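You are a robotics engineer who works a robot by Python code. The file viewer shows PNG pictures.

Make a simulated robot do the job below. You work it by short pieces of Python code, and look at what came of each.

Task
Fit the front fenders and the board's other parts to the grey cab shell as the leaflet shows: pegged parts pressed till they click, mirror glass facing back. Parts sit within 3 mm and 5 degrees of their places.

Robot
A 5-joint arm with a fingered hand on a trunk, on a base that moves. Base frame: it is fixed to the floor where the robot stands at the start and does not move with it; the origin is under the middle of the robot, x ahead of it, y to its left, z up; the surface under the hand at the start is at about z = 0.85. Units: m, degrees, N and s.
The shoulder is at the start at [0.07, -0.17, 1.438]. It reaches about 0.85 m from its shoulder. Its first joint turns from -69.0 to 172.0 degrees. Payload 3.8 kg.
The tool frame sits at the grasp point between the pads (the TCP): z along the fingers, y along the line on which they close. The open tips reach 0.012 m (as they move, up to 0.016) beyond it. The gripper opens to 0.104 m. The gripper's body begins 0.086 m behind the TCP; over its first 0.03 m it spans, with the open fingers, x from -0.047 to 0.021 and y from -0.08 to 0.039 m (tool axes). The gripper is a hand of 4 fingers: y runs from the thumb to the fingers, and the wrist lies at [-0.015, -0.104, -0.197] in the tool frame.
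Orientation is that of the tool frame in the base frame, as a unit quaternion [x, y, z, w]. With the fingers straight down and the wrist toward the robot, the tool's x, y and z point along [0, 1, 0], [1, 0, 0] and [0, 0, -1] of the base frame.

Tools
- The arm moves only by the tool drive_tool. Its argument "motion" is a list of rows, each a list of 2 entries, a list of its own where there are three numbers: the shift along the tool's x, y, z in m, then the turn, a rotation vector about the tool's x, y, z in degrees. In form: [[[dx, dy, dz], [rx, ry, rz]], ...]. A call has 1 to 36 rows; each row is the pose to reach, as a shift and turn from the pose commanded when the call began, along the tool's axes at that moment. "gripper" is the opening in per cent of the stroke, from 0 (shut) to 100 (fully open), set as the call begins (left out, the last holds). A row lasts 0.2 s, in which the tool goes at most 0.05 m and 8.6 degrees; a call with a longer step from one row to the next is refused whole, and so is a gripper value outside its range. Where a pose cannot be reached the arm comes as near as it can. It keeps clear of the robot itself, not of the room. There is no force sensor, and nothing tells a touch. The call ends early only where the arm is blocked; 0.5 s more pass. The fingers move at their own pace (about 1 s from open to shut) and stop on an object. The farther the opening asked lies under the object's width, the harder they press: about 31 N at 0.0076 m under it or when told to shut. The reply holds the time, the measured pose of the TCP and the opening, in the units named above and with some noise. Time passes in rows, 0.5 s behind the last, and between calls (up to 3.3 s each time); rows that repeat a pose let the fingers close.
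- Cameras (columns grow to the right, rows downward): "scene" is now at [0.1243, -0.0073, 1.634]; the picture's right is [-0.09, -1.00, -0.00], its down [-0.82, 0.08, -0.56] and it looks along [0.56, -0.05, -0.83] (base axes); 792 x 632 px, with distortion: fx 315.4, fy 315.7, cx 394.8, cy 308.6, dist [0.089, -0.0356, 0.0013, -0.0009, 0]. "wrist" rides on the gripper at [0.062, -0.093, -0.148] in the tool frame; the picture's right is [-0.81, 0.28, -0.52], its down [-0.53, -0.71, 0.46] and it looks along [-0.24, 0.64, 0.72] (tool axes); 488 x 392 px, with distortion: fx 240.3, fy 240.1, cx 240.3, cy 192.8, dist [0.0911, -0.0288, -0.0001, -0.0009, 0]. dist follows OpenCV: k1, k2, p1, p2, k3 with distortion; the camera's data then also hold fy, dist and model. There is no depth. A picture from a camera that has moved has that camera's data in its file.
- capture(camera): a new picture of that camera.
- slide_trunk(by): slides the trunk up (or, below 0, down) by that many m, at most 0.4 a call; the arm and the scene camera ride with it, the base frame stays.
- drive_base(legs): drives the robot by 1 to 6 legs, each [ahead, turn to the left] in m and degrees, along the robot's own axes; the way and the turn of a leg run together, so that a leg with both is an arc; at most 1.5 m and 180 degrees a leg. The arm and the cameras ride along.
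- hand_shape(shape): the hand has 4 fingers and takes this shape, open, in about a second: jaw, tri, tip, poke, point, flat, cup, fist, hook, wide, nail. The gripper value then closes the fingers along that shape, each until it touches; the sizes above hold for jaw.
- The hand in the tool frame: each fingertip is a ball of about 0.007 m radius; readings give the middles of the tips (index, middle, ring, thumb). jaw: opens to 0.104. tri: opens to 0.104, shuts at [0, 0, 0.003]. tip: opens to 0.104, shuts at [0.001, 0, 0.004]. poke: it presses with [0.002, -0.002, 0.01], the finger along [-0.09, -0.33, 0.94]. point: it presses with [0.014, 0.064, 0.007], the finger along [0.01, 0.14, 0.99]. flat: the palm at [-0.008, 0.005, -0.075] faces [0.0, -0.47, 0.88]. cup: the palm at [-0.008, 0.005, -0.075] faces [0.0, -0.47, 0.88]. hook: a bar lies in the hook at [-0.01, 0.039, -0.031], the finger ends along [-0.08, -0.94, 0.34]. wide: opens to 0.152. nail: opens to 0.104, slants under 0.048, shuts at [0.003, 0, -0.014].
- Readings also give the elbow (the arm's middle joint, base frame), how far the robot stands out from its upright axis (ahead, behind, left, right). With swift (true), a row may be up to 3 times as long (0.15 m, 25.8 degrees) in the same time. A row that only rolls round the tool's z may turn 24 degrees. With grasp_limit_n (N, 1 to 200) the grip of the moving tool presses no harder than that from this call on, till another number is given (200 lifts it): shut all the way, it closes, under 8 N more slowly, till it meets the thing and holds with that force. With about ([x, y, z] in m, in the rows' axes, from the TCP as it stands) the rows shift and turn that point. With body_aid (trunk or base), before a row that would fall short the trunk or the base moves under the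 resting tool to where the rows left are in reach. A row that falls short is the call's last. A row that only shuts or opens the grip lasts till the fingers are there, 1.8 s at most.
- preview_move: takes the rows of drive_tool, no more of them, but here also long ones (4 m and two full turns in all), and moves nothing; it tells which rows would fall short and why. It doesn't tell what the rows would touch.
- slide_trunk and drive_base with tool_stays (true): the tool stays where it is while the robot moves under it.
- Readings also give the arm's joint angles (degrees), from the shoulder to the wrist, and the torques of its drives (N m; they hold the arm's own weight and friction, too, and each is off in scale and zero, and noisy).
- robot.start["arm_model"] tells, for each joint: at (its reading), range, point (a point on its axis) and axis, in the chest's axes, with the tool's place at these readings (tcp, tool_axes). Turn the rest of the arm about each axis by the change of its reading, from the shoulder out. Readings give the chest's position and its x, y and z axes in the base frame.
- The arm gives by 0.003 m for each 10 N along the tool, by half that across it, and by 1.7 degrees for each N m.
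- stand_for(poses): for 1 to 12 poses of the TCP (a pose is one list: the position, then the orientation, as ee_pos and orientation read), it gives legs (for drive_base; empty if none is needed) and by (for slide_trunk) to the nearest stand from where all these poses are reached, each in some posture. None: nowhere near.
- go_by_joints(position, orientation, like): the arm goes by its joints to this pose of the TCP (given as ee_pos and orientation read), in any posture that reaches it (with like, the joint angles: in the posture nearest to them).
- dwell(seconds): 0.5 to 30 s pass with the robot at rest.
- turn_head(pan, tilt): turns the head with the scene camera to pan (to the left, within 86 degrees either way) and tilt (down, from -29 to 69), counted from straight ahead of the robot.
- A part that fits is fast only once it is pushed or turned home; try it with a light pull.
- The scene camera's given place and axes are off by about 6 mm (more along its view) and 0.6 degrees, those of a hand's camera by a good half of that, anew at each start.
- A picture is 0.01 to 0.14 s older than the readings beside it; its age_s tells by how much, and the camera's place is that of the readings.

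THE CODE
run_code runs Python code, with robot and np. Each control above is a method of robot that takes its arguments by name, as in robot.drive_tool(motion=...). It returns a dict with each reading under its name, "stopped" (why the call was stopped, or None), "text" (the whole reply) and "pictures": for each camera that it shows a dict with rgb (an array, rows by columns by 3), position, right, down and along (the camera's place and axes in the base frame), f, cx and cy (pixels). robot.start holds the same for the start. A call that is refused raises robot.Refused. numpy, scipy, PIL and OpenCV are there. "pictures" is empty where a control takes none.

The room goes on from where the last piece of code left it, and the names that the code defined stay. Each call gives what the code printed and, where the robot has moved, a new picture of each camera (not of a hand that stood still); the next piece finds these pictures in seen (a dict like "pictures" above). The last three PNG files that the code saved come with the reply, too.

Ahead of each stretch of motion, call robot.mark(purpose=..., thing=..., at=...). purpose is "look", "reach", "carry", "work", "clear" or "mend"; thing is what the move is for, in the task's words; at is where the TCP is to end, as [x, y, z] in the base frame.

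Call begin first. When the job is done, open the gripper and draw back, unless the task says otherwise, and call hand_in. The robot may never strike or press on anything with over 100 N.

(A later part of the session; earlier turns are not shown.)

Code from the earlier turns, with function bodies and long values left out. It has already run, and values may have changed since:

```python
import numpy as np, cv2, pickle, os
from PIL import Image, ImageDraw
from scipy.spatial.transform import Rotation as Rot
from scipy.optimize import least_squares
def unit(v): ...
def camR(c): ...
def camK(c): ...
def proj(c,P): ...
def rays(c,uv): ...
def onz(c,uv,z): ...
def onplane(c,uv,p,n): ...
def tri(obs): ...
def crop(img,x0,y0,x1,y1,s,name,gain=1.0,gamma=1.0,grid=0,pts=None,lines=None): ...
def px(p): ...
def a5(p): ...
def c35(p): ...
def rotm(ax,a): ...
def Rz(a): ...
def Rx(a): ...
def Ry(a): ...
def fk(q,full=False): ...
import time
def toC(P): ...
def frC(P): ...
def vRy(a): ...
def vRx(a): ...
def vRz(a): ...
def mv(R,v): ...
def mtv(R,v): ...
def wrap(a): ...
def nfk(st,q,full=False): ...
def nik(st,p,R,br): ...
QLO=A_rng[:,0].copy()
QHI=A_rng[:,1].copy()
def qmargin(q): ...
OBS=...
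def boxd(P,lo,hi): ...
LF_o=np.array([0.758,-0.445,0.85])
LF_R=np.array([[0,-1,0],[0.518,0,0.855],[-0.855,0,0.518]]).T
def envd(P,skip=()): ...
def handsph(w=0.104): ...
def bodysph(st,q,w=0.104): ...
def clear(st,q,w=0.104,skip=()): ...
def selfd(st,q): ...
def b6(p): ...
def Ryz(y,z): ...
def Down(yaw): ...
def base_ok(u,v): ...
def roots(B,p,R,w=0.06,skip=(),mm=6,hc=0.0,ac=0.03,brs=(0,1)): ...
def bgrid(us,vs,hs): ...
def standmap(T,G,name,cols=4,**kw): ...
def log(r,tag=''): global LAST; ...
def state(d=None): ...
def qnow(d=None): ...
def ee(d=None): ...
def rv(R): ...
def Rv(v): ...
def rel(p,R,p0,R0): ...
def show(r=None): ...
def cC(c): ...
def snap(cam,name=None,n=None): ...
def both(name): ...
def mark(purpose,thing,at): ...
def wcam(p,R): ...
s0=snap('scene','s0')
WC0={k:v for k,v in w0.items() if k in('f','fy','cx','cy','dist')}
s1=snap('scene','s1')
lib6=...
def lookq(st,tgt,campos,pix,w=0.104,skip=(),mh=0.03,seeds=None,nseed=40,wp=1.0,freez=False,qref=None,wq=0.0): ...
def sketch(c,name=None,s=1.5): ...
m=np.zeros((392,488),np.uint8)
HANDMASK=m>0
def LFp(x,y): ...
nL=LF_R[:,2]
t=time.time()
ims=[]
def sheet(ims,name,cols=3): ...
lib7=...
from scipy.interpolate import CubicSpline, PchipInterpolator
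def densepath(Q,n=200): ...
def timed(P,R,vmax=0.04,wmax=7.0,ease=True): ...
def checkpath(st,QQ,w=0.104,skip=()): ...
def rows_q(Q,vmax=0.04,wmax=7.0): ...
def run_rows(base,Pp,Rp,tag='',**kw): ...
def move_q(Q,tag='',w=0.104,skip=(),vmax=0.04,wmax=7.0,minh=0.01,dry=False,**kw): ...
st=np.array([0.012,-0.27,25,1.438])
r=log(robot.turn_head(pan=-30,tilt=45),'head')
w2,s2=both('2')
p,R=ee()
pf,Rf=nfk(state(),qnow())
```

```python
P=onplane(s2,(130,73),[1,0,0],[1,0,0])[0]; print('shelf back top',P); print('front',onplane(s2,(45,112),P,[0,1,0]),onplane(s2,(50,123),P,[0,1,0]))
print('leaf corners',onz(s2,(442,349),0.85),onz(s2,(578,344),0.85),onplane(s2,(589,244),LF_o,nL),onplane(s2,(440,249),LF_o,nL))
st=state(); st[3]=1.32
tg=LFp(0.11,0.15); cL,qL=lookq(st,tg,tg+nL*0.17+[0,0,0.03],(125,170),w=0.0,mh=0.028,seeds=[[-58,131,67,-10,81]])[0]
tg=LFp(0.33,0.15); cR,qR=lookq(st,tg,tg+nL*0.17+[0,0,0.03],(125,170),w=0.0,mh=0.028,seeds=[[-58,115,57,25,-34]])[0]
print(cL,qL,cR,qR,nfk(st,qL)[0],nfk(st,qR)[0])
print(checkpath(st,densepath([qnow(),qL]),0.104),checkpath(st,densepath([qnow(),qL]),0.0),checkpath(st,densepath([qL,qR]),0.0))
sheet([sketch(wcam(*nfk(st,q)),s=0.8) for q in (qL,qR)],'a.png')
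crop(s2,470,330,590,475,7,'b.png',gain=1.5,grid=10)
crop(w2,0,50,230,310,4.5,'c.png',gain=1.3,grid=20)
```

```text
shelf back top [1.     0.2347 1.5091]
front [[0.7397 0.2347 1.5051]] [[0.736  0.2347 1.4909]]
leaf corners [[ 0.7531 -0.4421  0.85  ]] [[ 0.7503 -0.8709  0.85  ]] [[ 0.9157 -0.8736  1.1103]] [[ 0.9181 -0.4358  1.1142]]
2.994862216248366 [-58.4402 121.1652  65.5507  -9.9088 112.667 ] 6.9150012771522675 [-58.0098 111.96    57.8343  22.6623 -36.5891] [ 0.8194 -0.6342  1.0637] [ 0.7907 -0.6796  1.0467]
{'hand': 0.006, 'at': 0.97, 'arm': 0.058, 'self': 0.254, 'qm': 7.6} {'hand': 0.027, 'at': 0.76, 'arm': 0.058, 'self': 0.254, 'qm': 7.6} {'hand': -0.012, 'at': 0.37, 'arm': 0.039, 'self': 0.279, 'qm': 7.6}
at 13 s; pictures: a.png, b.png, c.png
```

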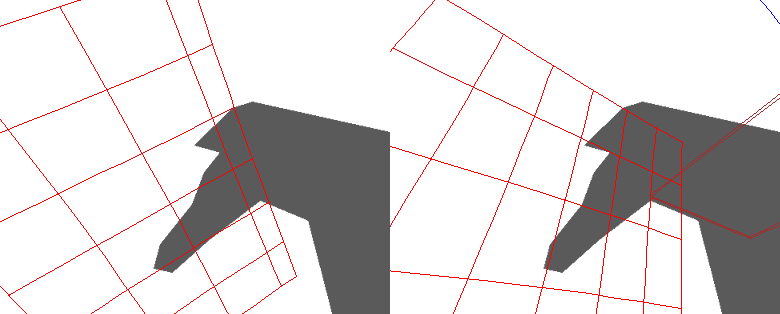

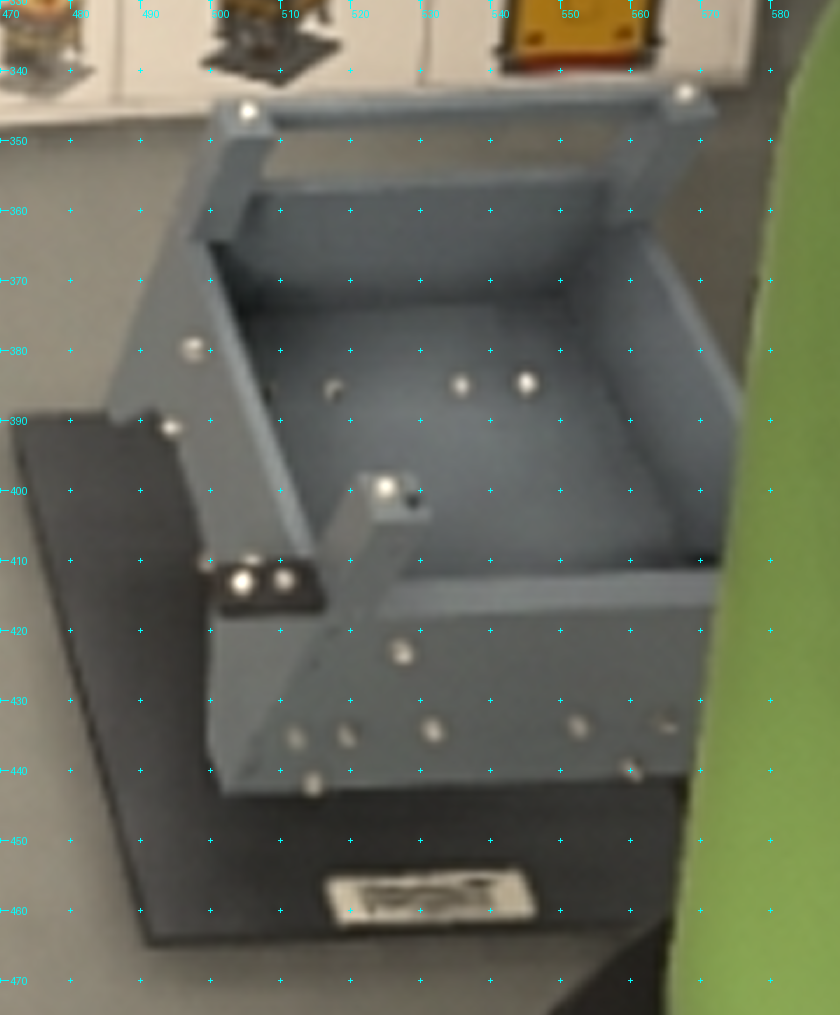

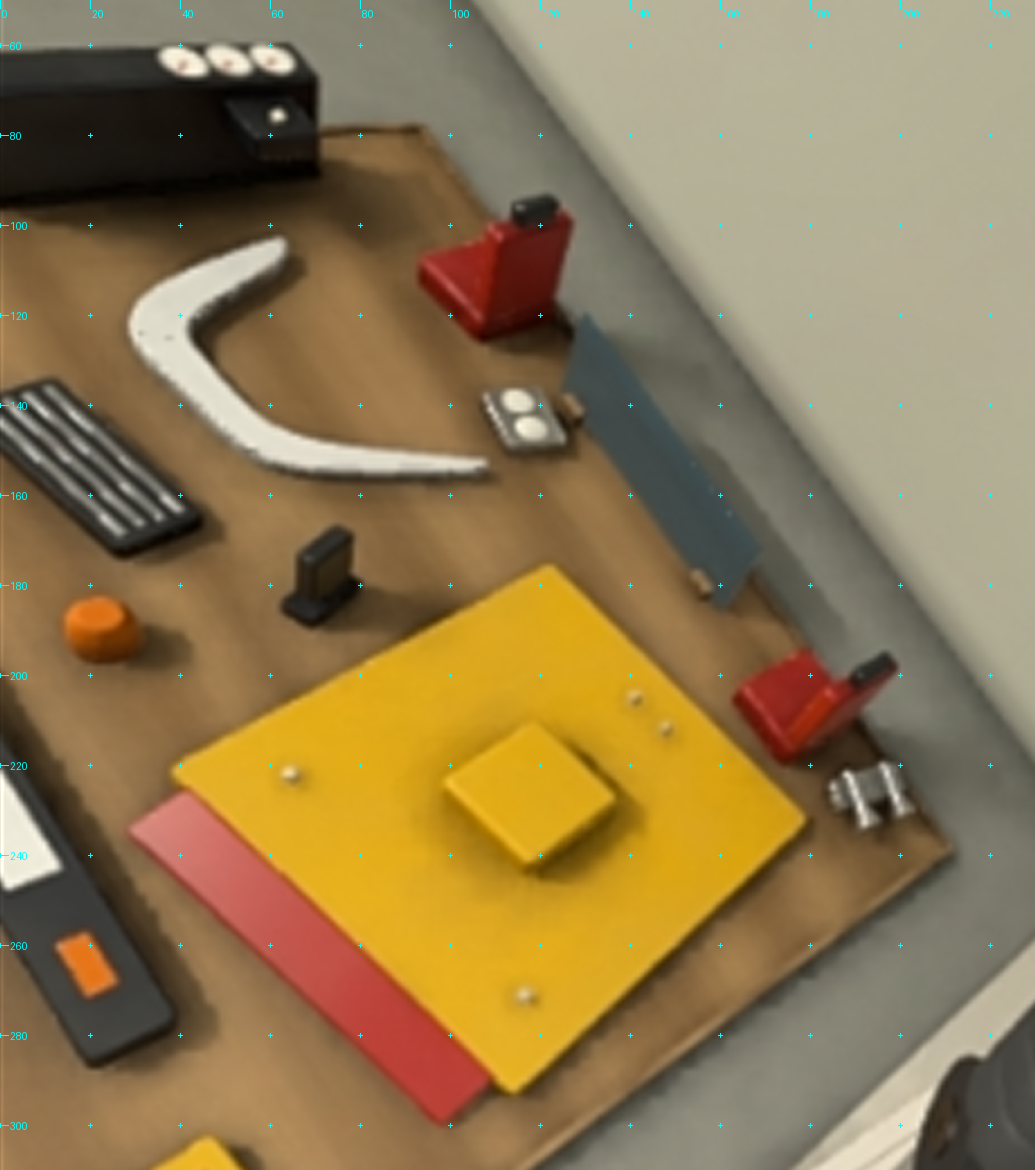

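```python
OBS['shelf']=([0.72,-1.3,1.465],[1,0.25,1.9]); LF_o=np.array([0.755,-0.441,0.85])
mark('look','leaflet',nfk(st,qL)[0])
r=log(robot.slide_trunk(by=-0.118),'trunk'); show()
w3,s3=both('3')
move_q([qL],'lookL',w=0.01,gripper=10)
w4,s4=both('4')
def rect(c,x0,y0,x1,y1,s,name,o=None,Rm=None,gain=1.0,gamma=1.0,sharp=0):
    o=LF_o if o is None else o; Rm=LF_R if Rm is None else Rm
    xs=np.arange(x0,x1,1/s); ys=np.arange(y1,y0,-1/s); X,Y=np.meshgrid(xs,ys)
    P=o+X[...,None]*Rm[:,0]+Y[...,None]*Rm[:,1]; uv=proj(c,P.reshape(-1,3)).reshape(*X.shape,2).astype(np.float32)
    a=c['rgb'].astype(np.float32)
    if sharp: a=a+sharp*(a-cv2.GaussianBlur(a,(0,0),1.0))
    out=cv2.remap(a,uv[...,0],uv[...,1],cv2.INTER_CUBIC); im=Image.fromarray((np.clip(out*gain/255,0,1)**gamma*255).astype(np.uint8))
    if name: im.save(name)
    return im
rect(w4,-0.01,-0.01,0.33,0.30,4200,'a.png',gain=1.1,sharp=1.0)
```

```text
t 14.8 stop None | st [ 0.0149 -0.2727 26.614   1.3207] q [-53.1 135.4  88.2   1.7 135.4] 
  tcp [ 0.7189 -0.3896  1.0355] y [ 0.8941  0.4478 -0.0011] z [ 0.0002 -0.0028 -1.    ] w 0.1035 jaw
9 rows {'hand': 0.027, 'at': 0.82, 'arm': 0.058, 'self': 0.253, 'qm': 7.6} every row is in reach
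t 17.0 stop None | st [ 0.0154 -0.2729 26.614   1.3206] q [-58.2 121.1  65.7  -9.7 112.6] 
  tcp [ 0.819  -0.6335  1.0647] y [0.923  0.3192 0.2149] z [ 0.3359 -0.396  -0.8546] w 0.0094 jaw
at 17 s; pictures: scene, wrist, a.png
```

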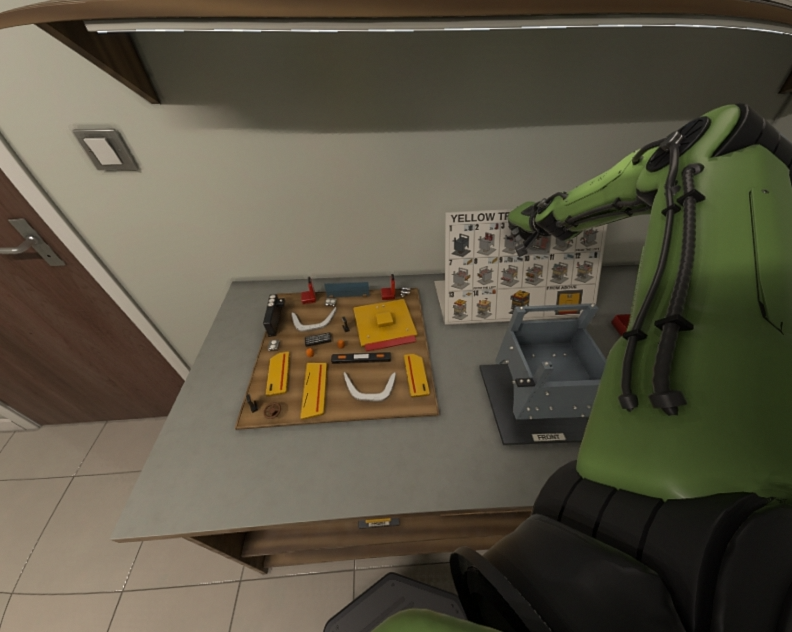

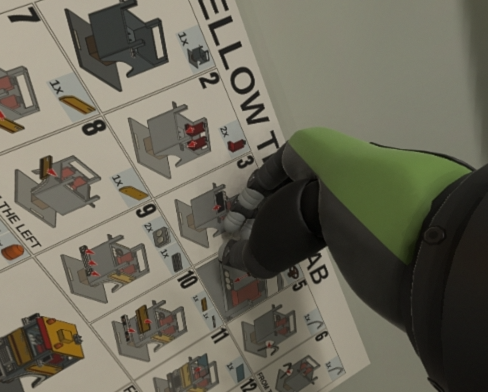

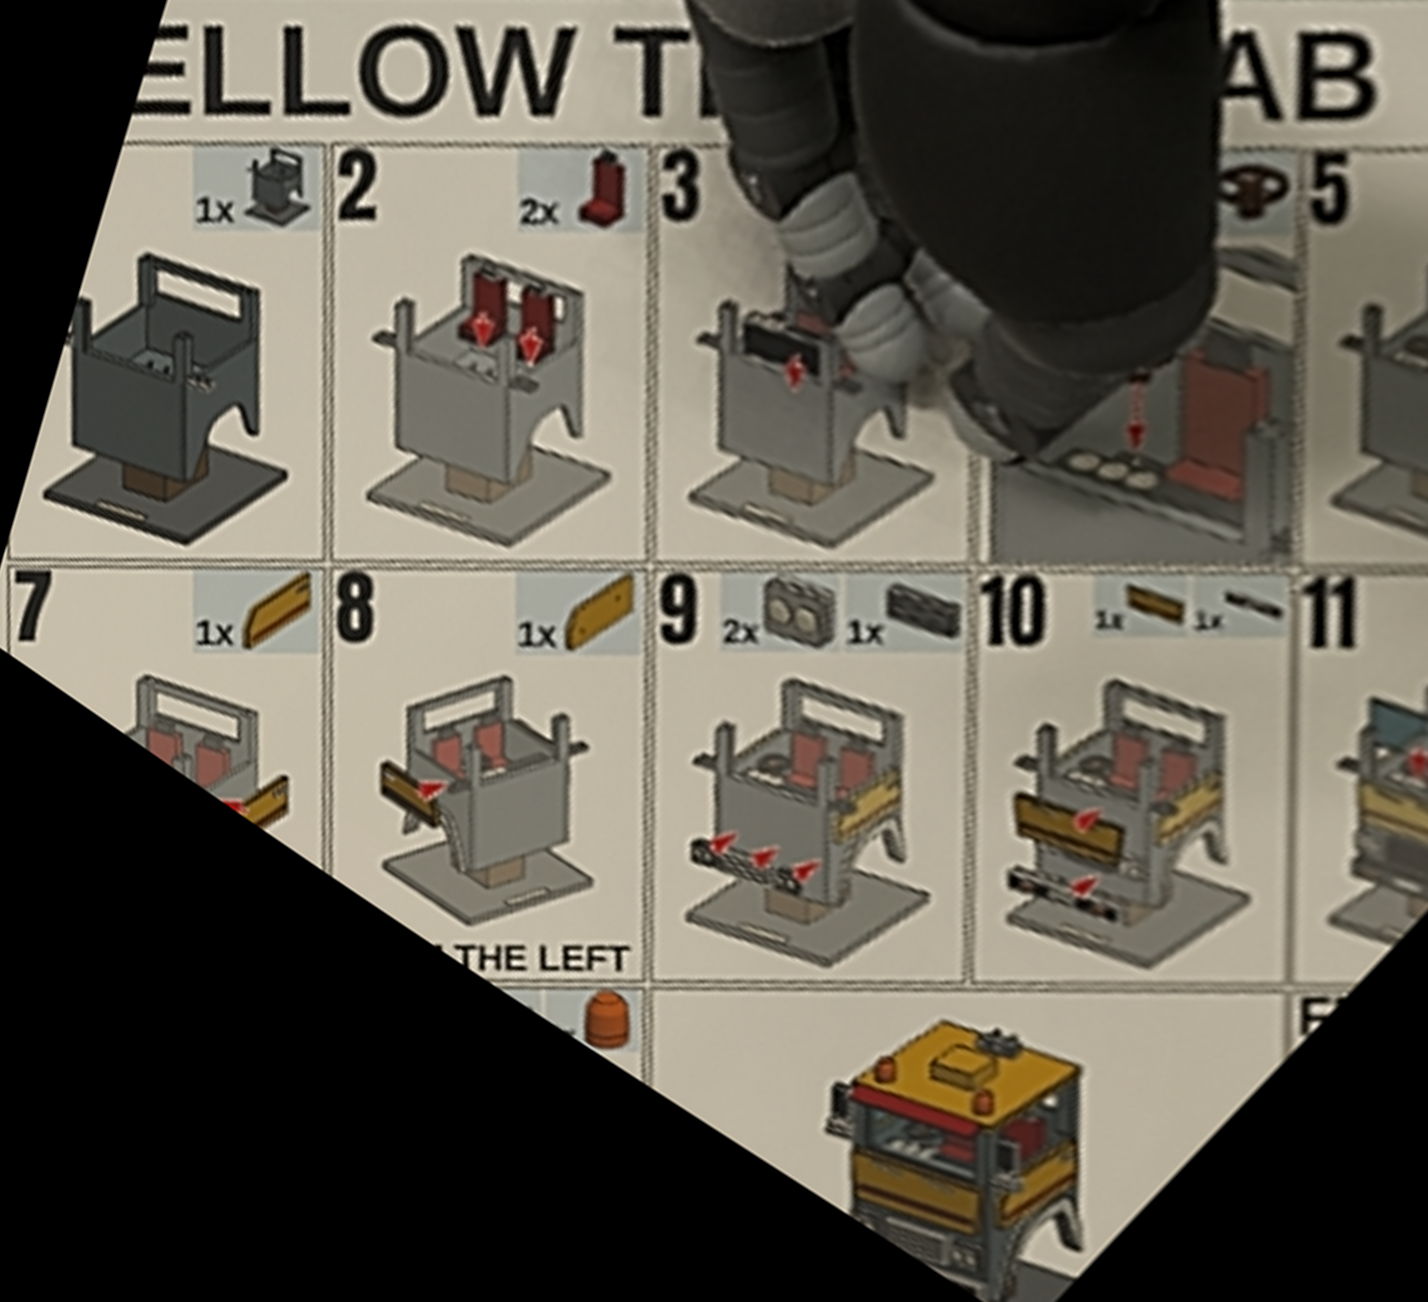

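```python
m=np.zeros((392,488),np.uint8); cv2.fillPoly(m,[np.array([(222,218),(245,180),(290,135),(315,127),(488,165),(488,392),(415,392),(385,275),(325,250),(270,280),(218,262)])],1); MASKSHUT=m>0
def vproj(P,p,R):
    # P: K x 3, p: N x 3, R: N x 3 x 3 -> N x K x 2
    Q=np.einsum('nji,nkj->nki',R,P[None]-p[:,None]); c=dict(WC0); uv=proj(c,Q.reshape(-1,3)).reshape(len(p),-1,2)
    z=(Q-WC0['position'])@WC0['along']; d=np.linalg.norm(Q-WC0['position'],axis=-1)
    return uv,z>0.55*d
def visible(uv,ok,mask,m=4):
    x=np.clip(uv[...,0],0,487).astype(int); y=np.clip(uv[...,1],0,391).astype(int)
    return ok&(uv[...,0]>m)&(uv[...,0]<487-m)&(uv[...,1]>m)&(uv[...,1]<391-m)&~mask[y,x]
def bestlook(st,keys,wts,q0,sig,w=0.01,mask=None,n=30000,it=4,mh=0.028,wq=0.0):
    rng=np.random.default_rng(1); best=np.array(q0,float)[None]; sig=np.array(sig,float)
    for k in range(it):
        Q=best[rng.integers(len(best),size=n)]+rng.normal(size=(n,5))*sig; Q=Q[qmargin(Q)>6]
        S=np.broadcast_to(st,(len(Q),4)); p,R=nfk(S,Q); sc=np.zeros(len(Q))
        for K,wt in zip(keys,wts):
            uv,ok=vproj(K,p,R); vis=visible(uv,ok,mask).mean(1)
            a=uv[:,1]-uv[:,0]; b=uv[:,3]-uv[:,0]; area=np.sqrt(np.abs(a[:,0]*b[:,1]-a[:,1]*b[:,0]))/np.sqrt(np.linalg.norm(K[1]-K[0])*np.linalg.norm(K[3]-K[0]))/1000
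            sc+=wt*np.minimum(area,2)*vis**3
        sc-=wq*np.linalg.norm(Q-q0,axis=1)/100
        i=np.argsort(-sc)[:3000]; h,a=clear(S[i],Q[i],w); g=(h>mh)&(a>0.035)&(selfd(S[i],Q[i])>0.03); i=i[g][:25]
        if len(i): best=Q[i]; bs=sc[i]
        sig=sig*0.45
    return best,bs
def panel(x,y,a=0.022,b=0.028): return np.array([LFp(x-a,y-b),LFp(x+a,y-b),LFp(x+a,y+b),LFp(x-a,y+b),LFp(x,y)])
keys=[panel(0.255,0.21),panel(0.335,0.2),panel(0.41,0.105),panel(0.22,0.02),panel(0.37,0.02),panel(0.105,0.02),panel(0.335,0.105)]
LF_o=np.array([0.755,-0.441,0.85])
t=time.time()
b,bs=bestlook(state(),keys,[1.5,0.7,1.5,1.5,1.5,1,0.7],qnow(),[8,20,20,30,70],mask=MASKSHUT,wq=0.5)
print(time.time()-t,b[:3],bs[:3]); print(nfk(state(),b[0])[0],checkpath(state(),densepath([qnow(),b[0]]),0.01))
c=wcam(*nfk(state(),b[0])); im=sketch(c,s=1.2); d=ImageDraw.Draw(im)
for K in keys: d.polygon([tuple(x*1.2) for x in proj(c,K[:4])],outline='green')
im.save('a.png')
c=w4; crop(w4,0,0,488,392,1.5,'b.png',lines=[proj(c,K[[0,1,2,3,0]]) for K in keys])
```

```text
2.7578606605529785 [[-57.3725 115.7126  38.6452  31.9426  76.8885]
 [-57.4066 115.889   38.2376  32.5561  77.6239]
 [-50.4606 111.072   40.9313  33.4988  72.8238]] [7.1767 7.1363 7.0893]
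[ 0.7971 -0.7402  1.122 ] {'hand': 0.027, 'at': 0.0, 'arm': 0.059, 'self': 0.279, 'qm': 7.8}
at 17 s; pictures: a.png, b.png
```

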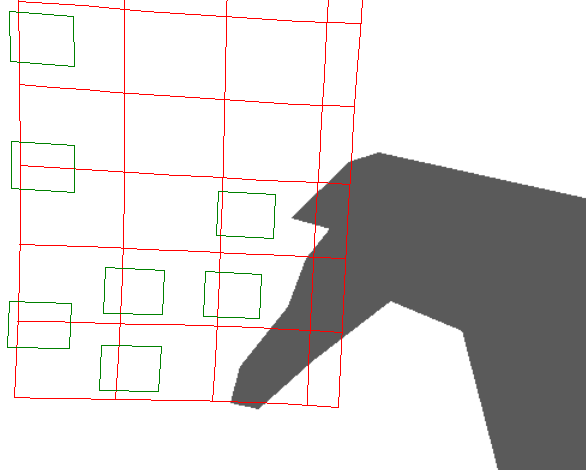

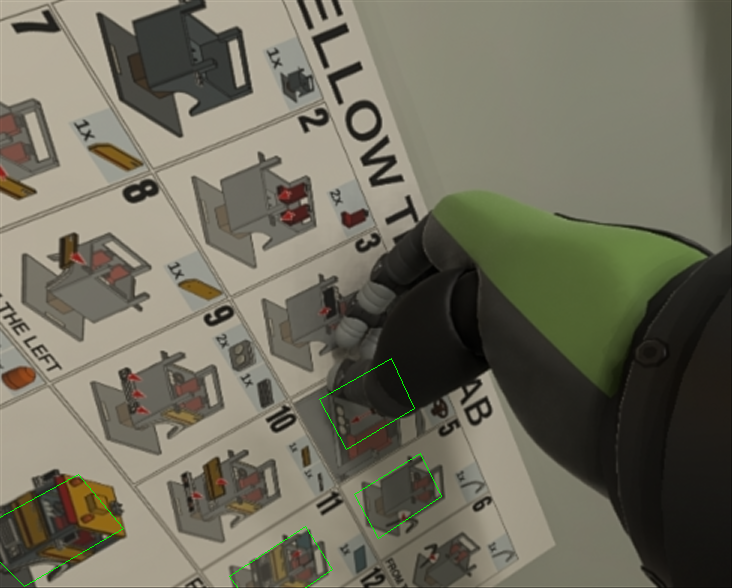

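```python
mark('look','leaflet',nfk(state(),b[0])[0])
move_q([b[0]],'lookR',w=0.01)
w5=snap('wrist','w5',24); s5=snap('scene','s5')
rect(w5,0.14,0.085,0.44,0.27,4800,'a.png',gain=1.15,sharp=1.0)
rect(w5,0.0,-0.005,0.29,0.095,5400,'b.png',gain=1.15,sharp=1.0)
sheet([rect(w5,0.32,-0.005,0.41,0.085,8000,None,gain=1.3,sharp=1.0),rect(w4,0.18,-0.005,0.27,0.085,8000,None,gain=1.3,sharp=1.0)],'c.png')
```

```text
7 rows {'hand': 0.027, 'at': 0.0, 'arm': 0.059, 'self': 0.279, 'qm': 7.8} every row is in reach
t 19.3 stop None | st [ 0.0152 -0.2731 26.614   1.3206] q [-57.4 115.6  38.6  31.8  76.7] 
  tcp [ 0.7956 -0.7404  1.1208] y [ 0.7004  0.6991 -0.144 ] z [ 0.3461 -0.509  -0.7881] w 0.0095 jaw
at 19 s; pictures: scene, wrist, a.png, b.png, c.png
```

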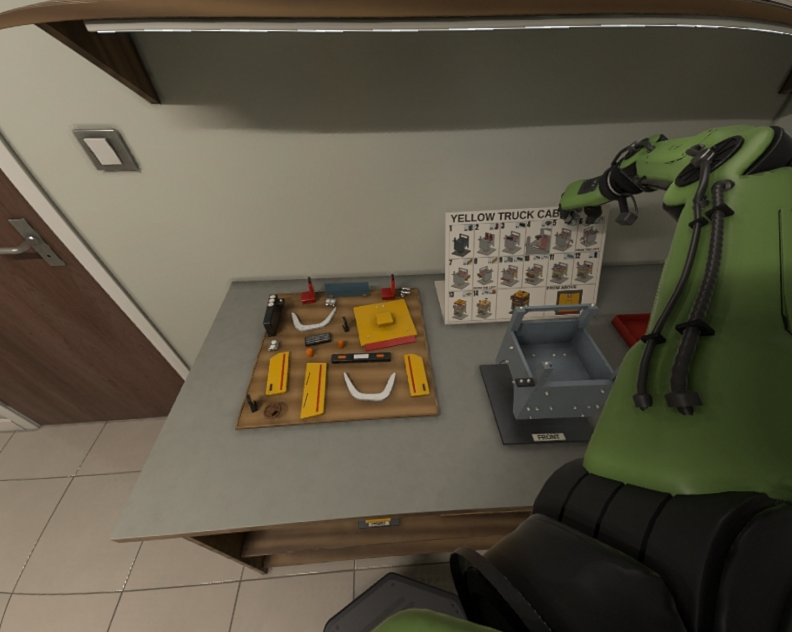

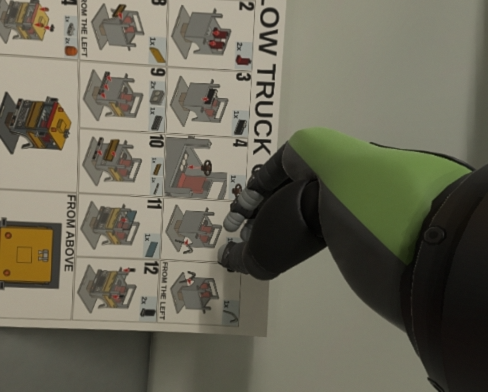

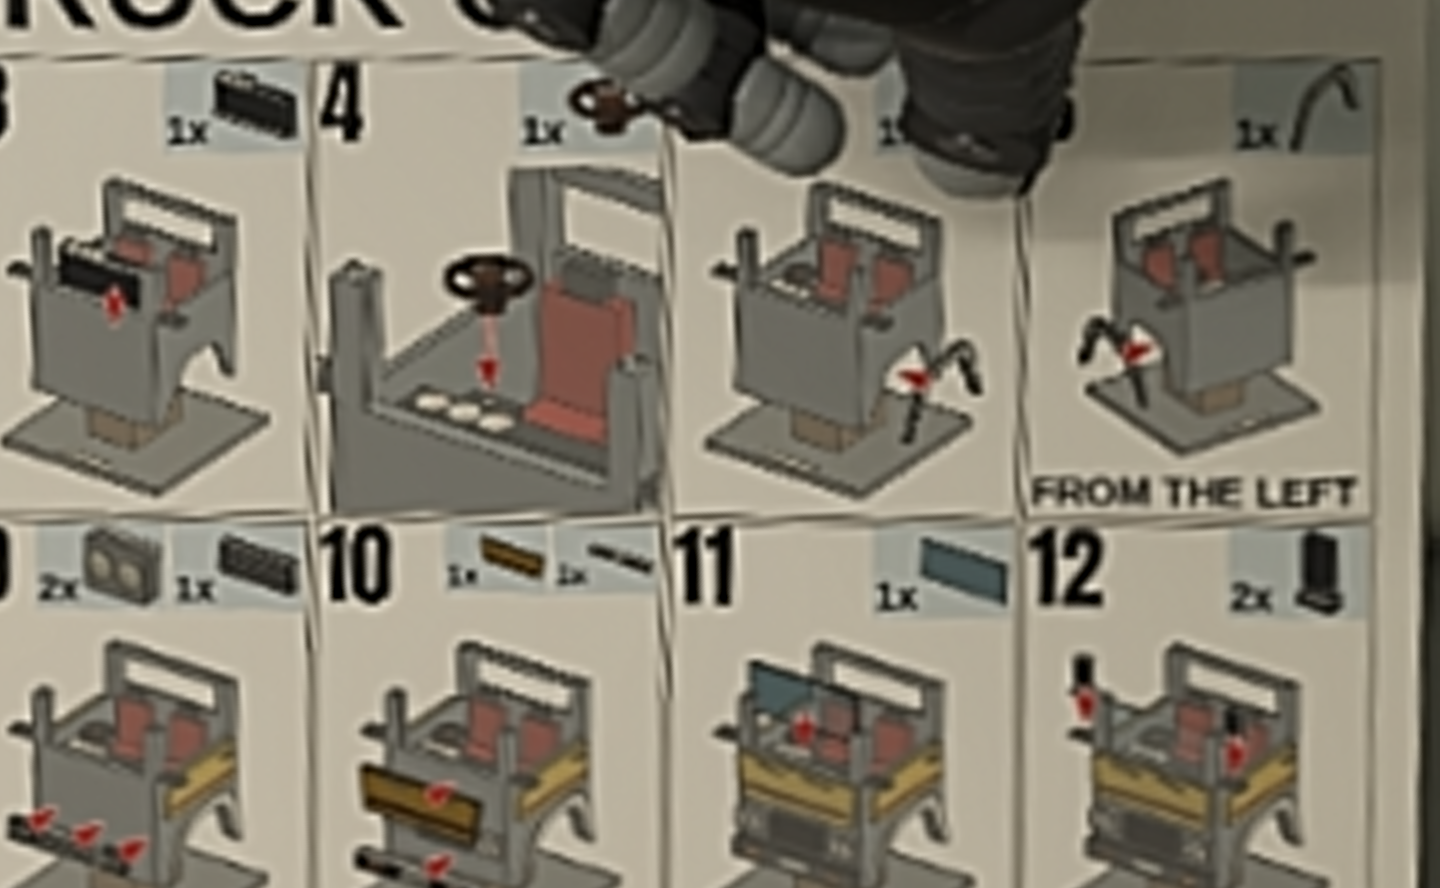

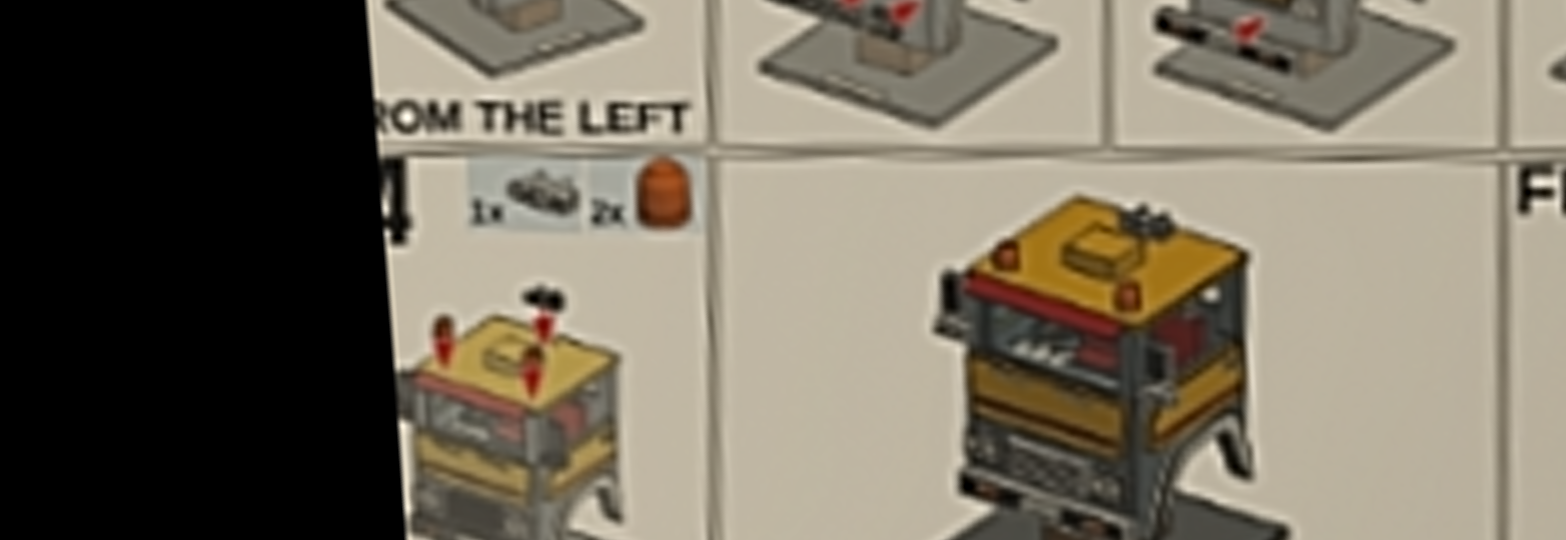

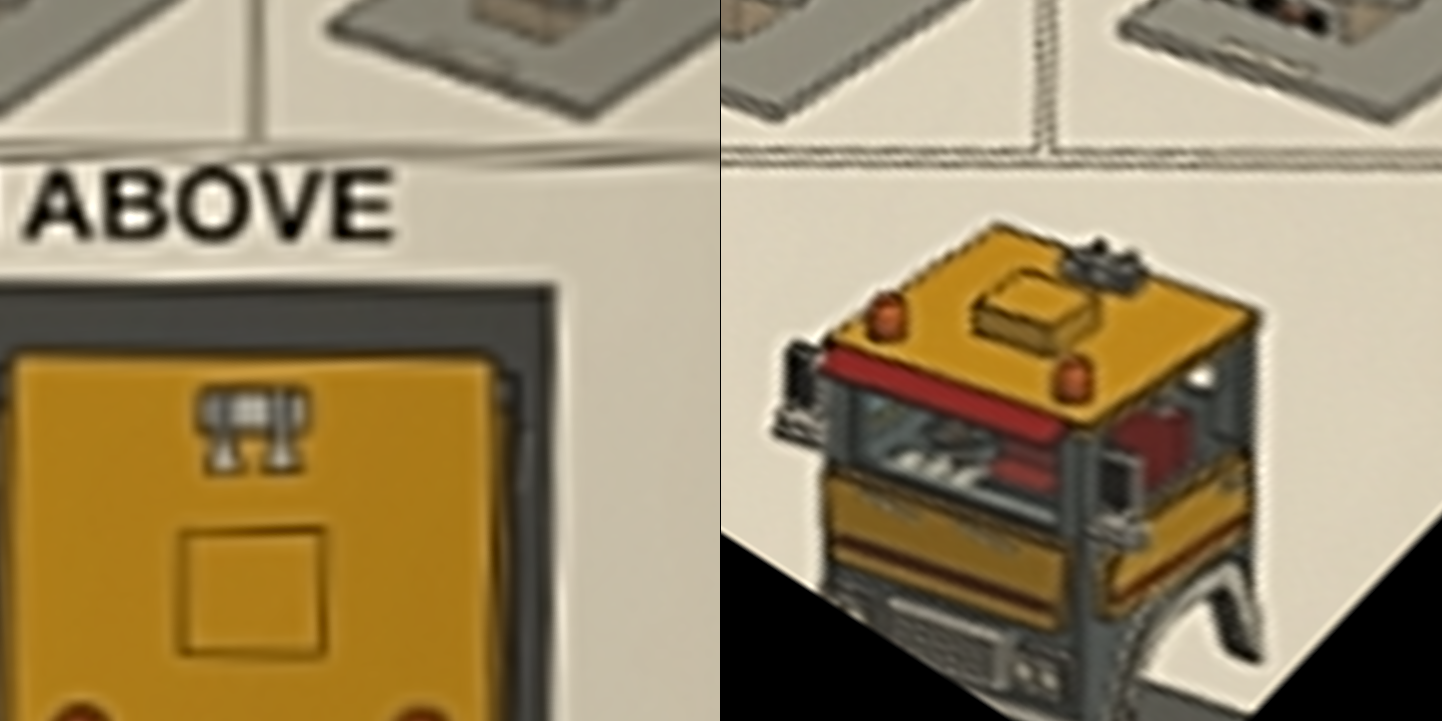

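```python
sheet([rect(w5,0.315,-0.035,0.41,0.07,7000,None,gain=1.3,sharp=1.0),rect(w5,0.175,-0.035,0.27,0.07,7000,None,gain=1.4,sharp=1.0)],'a.png')
sheet([rect(w4,0.075,0.17,0.15,0.27,8000,None,gain=1.3,sharp=0.7),rect(w4,0.075,0.07,0.15,0.17,8000,None,gain=1.3,sharp=0.7)],'b.png')
sheet([rect(w4,0.145,0.07,0.22,0.17,8000,None,gain=1.3,sharp=0.7),rect(w4,0.215,0.07,0.29,0.17,8000,None,gain=1.3,sharp=0.7)],'c.png')
```

```text
at 19 s; pictures: a.png, b.png, c.png
```

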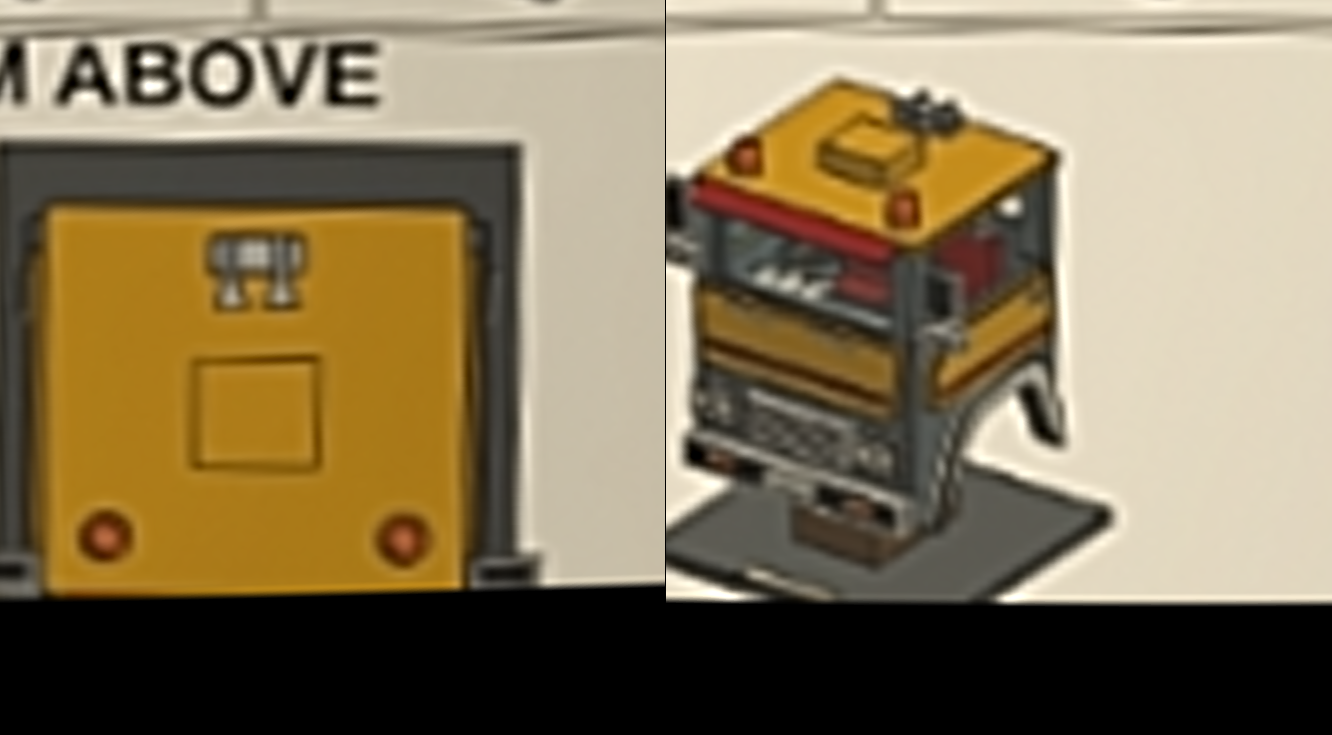

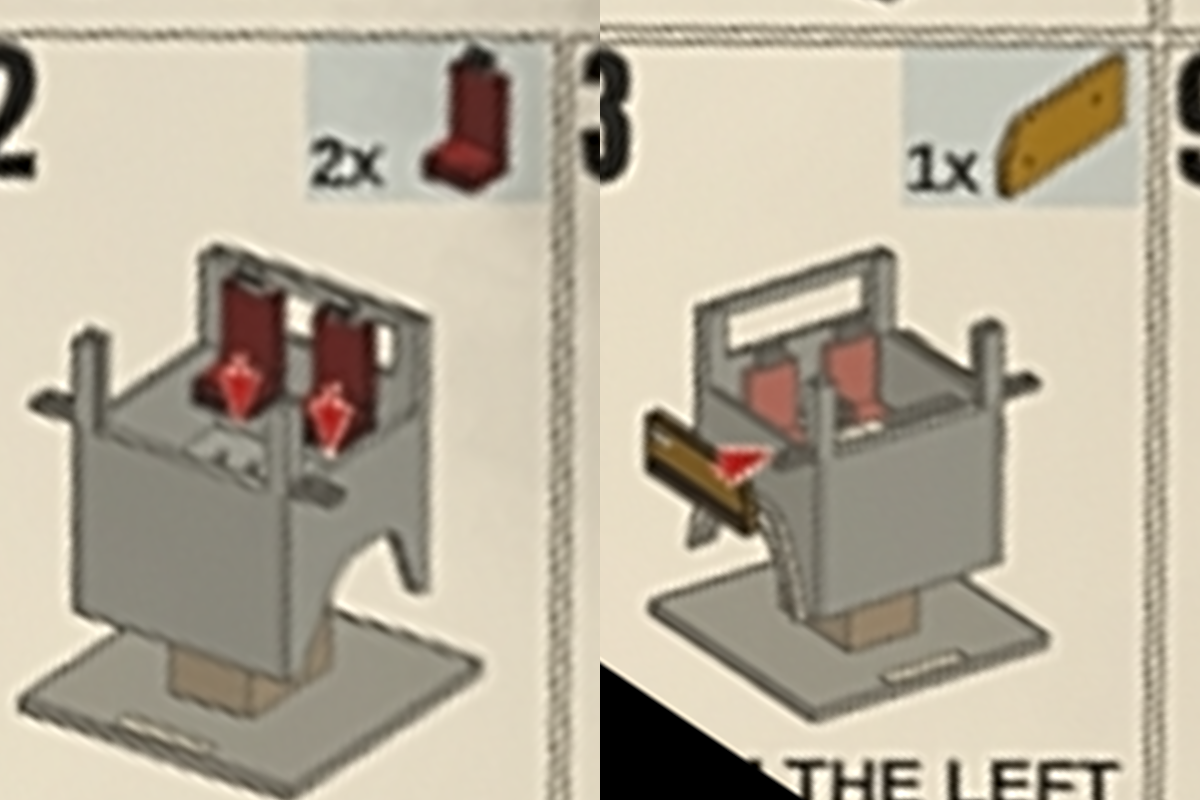

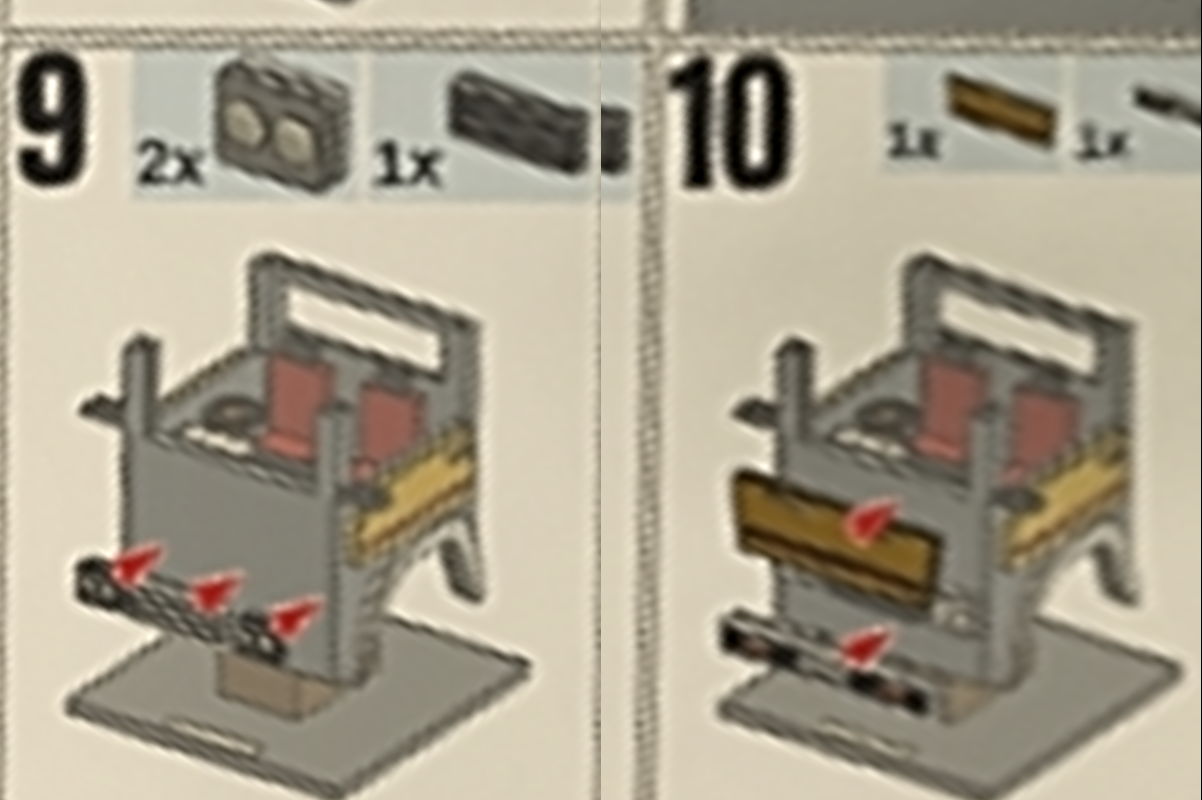

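```python
def quad(c,a,b): c=np.array(c,float);a=np.array(a,float);b=np.array(b,float); return np.array([c-a-b,c+a-b,c+a+b,c-a+b,c])
st=state()
OBS['cab']=([0.405,-0.70,0.85],[0.59,-0.48,1.12])
for nm,uv in dict(rearL=[(s0,(503.6,225.4)),(s2,(505.5,345.8))],frontL=[(s0,(534.6,262)),(s2,(525.1,399.5))],mir=[(s0,(517.2,279.8)),(s2,(504.5,413))],seatR=[(s0,(533.2,253.6)),(s2,(545.3,384.6))],rearR=[(s0,(550.6,210.4)),(s2,(568,343.3))],basec=[(s0,(503.4,330)),(s2,(491,465))],leafBL=[(s0,(430,255.4)),(s2,(442,349))]).items(): print(nm,*tri(uv))
out=[]
for nm,tg,cp,pix in [('top',(0.49,-0.595,1.02),(0.55,-0.61,1.26),(130,190)),('front',(0.43,-0.595,1.0),(0.25,-0.53,1.1),(130,190)),('left',(0.5,-0.52,1.0),(0.48,-0.35,1.1),(130,190))]:
    sol=lookq(st,np.array(tg),np.array(cp),pix,w=0.01,mh=0.03,nseed=16)
    for c,q in sol[:3]:
        cam=wcam(*nfk(st,q)); print(nm,round(c,1),q.round(0),cam['position'],np.round(clear(st,q,0.01),3),nfk(st,q)[0]); out.append(sketch(cam,s=0.7))
sheet(out,'a.png')
```

```text
rearL [ 0.5627 -0.5199  1.1062] [array([0.52, 1.01]), array([-0.39, -1.24])]
frontL [ 0.4368 -0.5162  1.1056] [array([0.64, 0.95]), array([-0.53, -1.37])]
mir [ 0.435  -0.488   1.0595] [array([0.66, 0.96]), array([-0.52, -1.41])]
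seatR [ 0.5292 -0.6277  0.9977] [array([0.55, 0.84]), array([-0.48, -1.17])]
rearR [ 0.5619 -0.6536  1.1068] [array([0.48, 0.89]), array([-0.43, -1.13])]
basec [ 0.402  -0.4885  0.8815] [array([0.64, 0.85]), array([-0.49, -1.37])]
leafBL [ 0.7472 -0.4395  0.8606] [array([0.24, 0.47]), array([-0.14, -0.55])]
top 14.6 [  81.   50.    9. -108.  -73.] [ 0.6441 -0.6071  1.2768] [0.03  0.117] [ 0.6344 -0.6616  1.0997]
top 15.7 [-59. 119.  41.  89.  67.] [ 0.5969 -0.6802  1.2643] [0.029 0.121] [ 0.635 -0.593  1.105]
top 16.8 [-59. 122.  38.  96.  58.] [ 0.611  -0.6805  1.2843] [0.03  0.095] [ 0.6367 -0.5809  1.1299]
front 20.8 [ -58.   61.  138. -104. -164.] [ 0.3536 -0.5212  1.0813] [0.028 0.09 ] [ 0.3619 -0.61    0.9186]
front 103.1 [-57.  59.  62.  87. 164.] [ 0.3403 -0.7583  1.018 ] [0.024 0.064] [ 0.3286 -0.5857  0.9509]
front 150.5 [ -10.   75.  140. -111.  -11.] [ 0.4091 -0.4582  1.1599] [0.025 0.069] [ 0.5605 -0.5652  1.1673]
left 22.2 [  -2.   26.  132. -108. -114.] [ 0.4145 -0.431   1.1204] [0.029 0.038] [ 0.5468 -0.4155  0.9912]
left 47.0 [ -14.   31.  139. -104. -159.] [ 0.4266 -0.4409  1.1433] [0.024 0.053] [ 0.5169 -0.4133  0.9836]
left 61.0 [  66.   26.   10. -108.  -86.] [ 0.6616 -0.4174  1.1425] [0.03  0.055] [ 0.6342 -0.4689  0.9664]
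at 19 s; pictures: a.png
```

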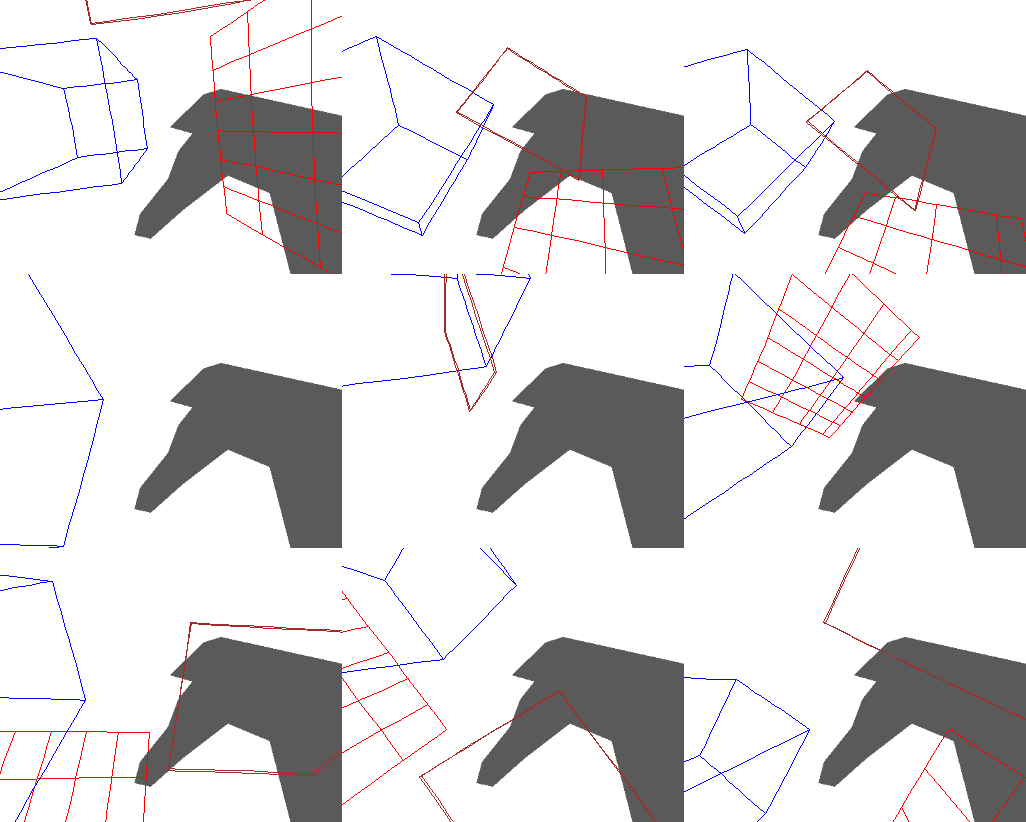

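```python
out=[];sols=[]
for cp in [(0.51,-0.61,1.27),(0.50,-0.66,1.27),(0.50,-0.55,1.27)]:
  for pix in [(140,200),(150,270)]:
    sol=lookq(st,np.array((0.5,-0.587,1.03)),np.array(cp),pix,w=0.01,mh=0.025,seeds=[[-58,119,60,60,67],[-58,125,90,20,120],[-58,120,80,40,30]],wp=1.5)
    c,q=sol[0]; sols.append(q)
    cam=wcam(*nfk(st,q)); print(cp,pix,round(c,1),q.round(0),cam['position'],np.round(clear(st,q,0.01),3),nfk(st,q)[0],checkpath(st,densepath([qnow(),q]),0.01)); out.append(sketch(cam,s=0.7))
sheet(out,'a.png')
```

```text
(0.51, -0.61, 1.27) (140, 200) 34.6 [-58. 117.  44.  83.  82.] [ 0.586  -0.6664  1.2522] [0.024 0.133] [ 0.6264 -0.5948  1.086 ] {'hand': 0.024, 'at': 0.99, 'arm': 0.127, 'self': 0.285, 'qm': 7.7}
(0.51, -0.61, 1.27) (150, 270) 30.8 [-53. 116.  48.  81.  97.] [ 0.5874 -0.6451  1.2703] [0.023 0.138] [ 0.6283 -0.5743  1.1037] {'hand': 0.023, 'at': 0.99, 'arm': 0.127, 'self': 0.285, 'qm': 8.6}
(0.5, -0.66, 1.27) (140, 200) 25.6 [-55. 113.  41.  86.  78.] [ 0.5724 -0.7006  1.2583] [0.024 0.139] [ 0.626  -0.6201  1.1   ] {'hand': 0.024, 'at': 0.99, 'arm': 0.127, 'self': 0.287, 'qm': 8.6}
(0.5, -0.66, 1.27) (150, 270) 19.7 [-43. 109.  47. 100.  83.] [ 0.5523 -0.7079  1.2907] [0.024 0.132] [ 0.5786 -0.5802  1.1586] {'hand': 0.012, 'at': 0.9, 'arm': 0.127, 'self': 0.287, 'qm': 8.6}
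(0.5, -0.55, 1.27) (140, 200) 62.8 [-59. 121.  49.  81.  82.] [ 0.5963 -0.6306  1.2474] [0.024 0.133] [ 0.6277 -0.5579  1.0797] {'hand': 0.024, 'at': 0.99, 'arm': 0.127, 'self': 0.279, 'qm': 7.4}
(0.5, -0.55, 1.27) (150, 270) 50.5 [-57. 122.  51.  80.  97.] [ 0.6037 -0.601   1.2655] [0.023 0.131] [ 0.6273 -0.5399  1.0919] {'hand': 0.023, 'at': 0.99, 'arm': 0.127, 'self': 0.277, 'qm': 8.6}
at 19 s; pictures: a.png
```

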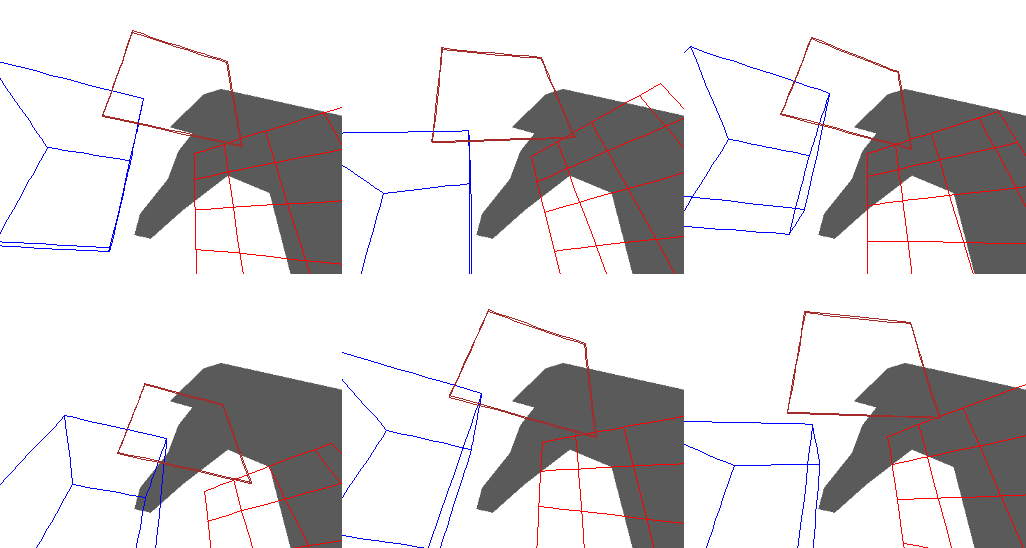

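```python
q=sols[1]
mark('look','grey cab shell',nfk(st,q)[0])
move_q([q],'lookcab1',w=0.01)
w6=snap('wrist','w6',16); s6=snap('scene','s6')
crop(w6,0,130,260,392,4.5,'a.png',gain=1.5,grid=20)
st=state(); out=[]; sols=[]
for cp in [(0.50,-0.50,1.22),(0.52,-0.43,1.17),(0.45,-0.45,1.2)]:
    sol=lookq(st,np.array((0.5,-0.56,1.03)),np.array(cp),(130,200),w=0.01,mh=0.025,seeds=[[-58,130,80,60,100],[-58,135,100,20,150],[-50,135,90,40,-100],[-58,135,110,-20,160],[-58,135,110,40,-160]],wp=1.0)
    for c,q in sol[:2]:
        sols.append(q)
        cam=wcam(*nfk(st,q)); print(cp,round(c,1),q.round(0),cam['position'],np.round(clear(st,q,0.01),3),nfk(st,q)[0],checkpath(st,densepath([qnow(),q]),0.01)); out.append(sketch(cam,s=0.7))
sheet(out,'b.png')
```

```text
10 rows {'hand': 0.023, 'at': 0.99, 'arm': 0.127, 'self': 0.285, 'qm': 8.6} every row is in reach
t 21.8 stop None | st [ 0.0152 -0.273  26.614   1.3206] q [-52.8 115.6  48.3  80.2  97.3] 
  tcp [ 0.6278 -0.5713  1.1026] y [ 0.4327  0.8987 -0.0712] z [-0.353   0.0963 -0.9306] w 0.0095 jaw
(0.5, -0.5, 1.22) 42.0 [-59. 134.  61.  81.  57.] [ 0.6242 -0.5528  1.2424] [0.024 0.121] [ 0.6157 -0.4583  1.083 ] {'hand': 0.015, 'at': 0.79, 'arm': 0.12, 'self': 0.259, 'qm': 7.4}
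(0.5, -0.5, 1.22) 44.0 [-59. 137.  67.  88.  41.] [ 0.6276 -0.5376  1.2265] [0.024 0.128] [ 0.5749 -0.4289  1.0857] {'hand': -0.002, 'at': 0.58, 'arm': 0.125, 'self': 0.255, 'qm': 7.3}
(0.52, -0.43, 1.17) 53.8 [-59. 137.  70.  83.  42.] [ 0.6168 -0.5282  1.2107] [0.024 0.114] [ 0.5679 -0.4223  1.0664] {'hand': -0.001, 'at': 0.55, 'arm': 0.114, 'self': 0.255, 'qm': 6.7}
(0.52, -0.43, 1.17) 56.1 [-59. 136.  71.  89.  26.] [ 0.6261 -0.5387  1.1972] [0.024 0.111] [ 0.5517 -0.4189  1.0767] {'hand': -0.01, 'at': 0.52, 'arm': 0.111, 'self': 0.256, 'qm': 7.0}
(0.45, -0.45, 1.2) 70.4 [-59. 137.  71.  83.  40.] [ 0.6144 -0.5306  1.2076] [0.024 0.111] [ 0.5617 -0.4209  1.0676] {'hand': -0.004, 'at': 0.54, 'arm': 0.111, 'self': 0.255, 'qm': 7.2}
(0.45, -0.45, 1.2) 74.3 [-58. 136.  71.  90.  27.] [ 0.6233 -0.5398  1.1992] [0.024 0.11 ] [ 0.5474 -0.4192  1.0804] {'hand': -0.011, 'at': 0.51, 'arm': 0.11, 'self': 0.256, 'qm': 7.5}
at 22 s; pictures: scene, wrist, a.png, b.png
```

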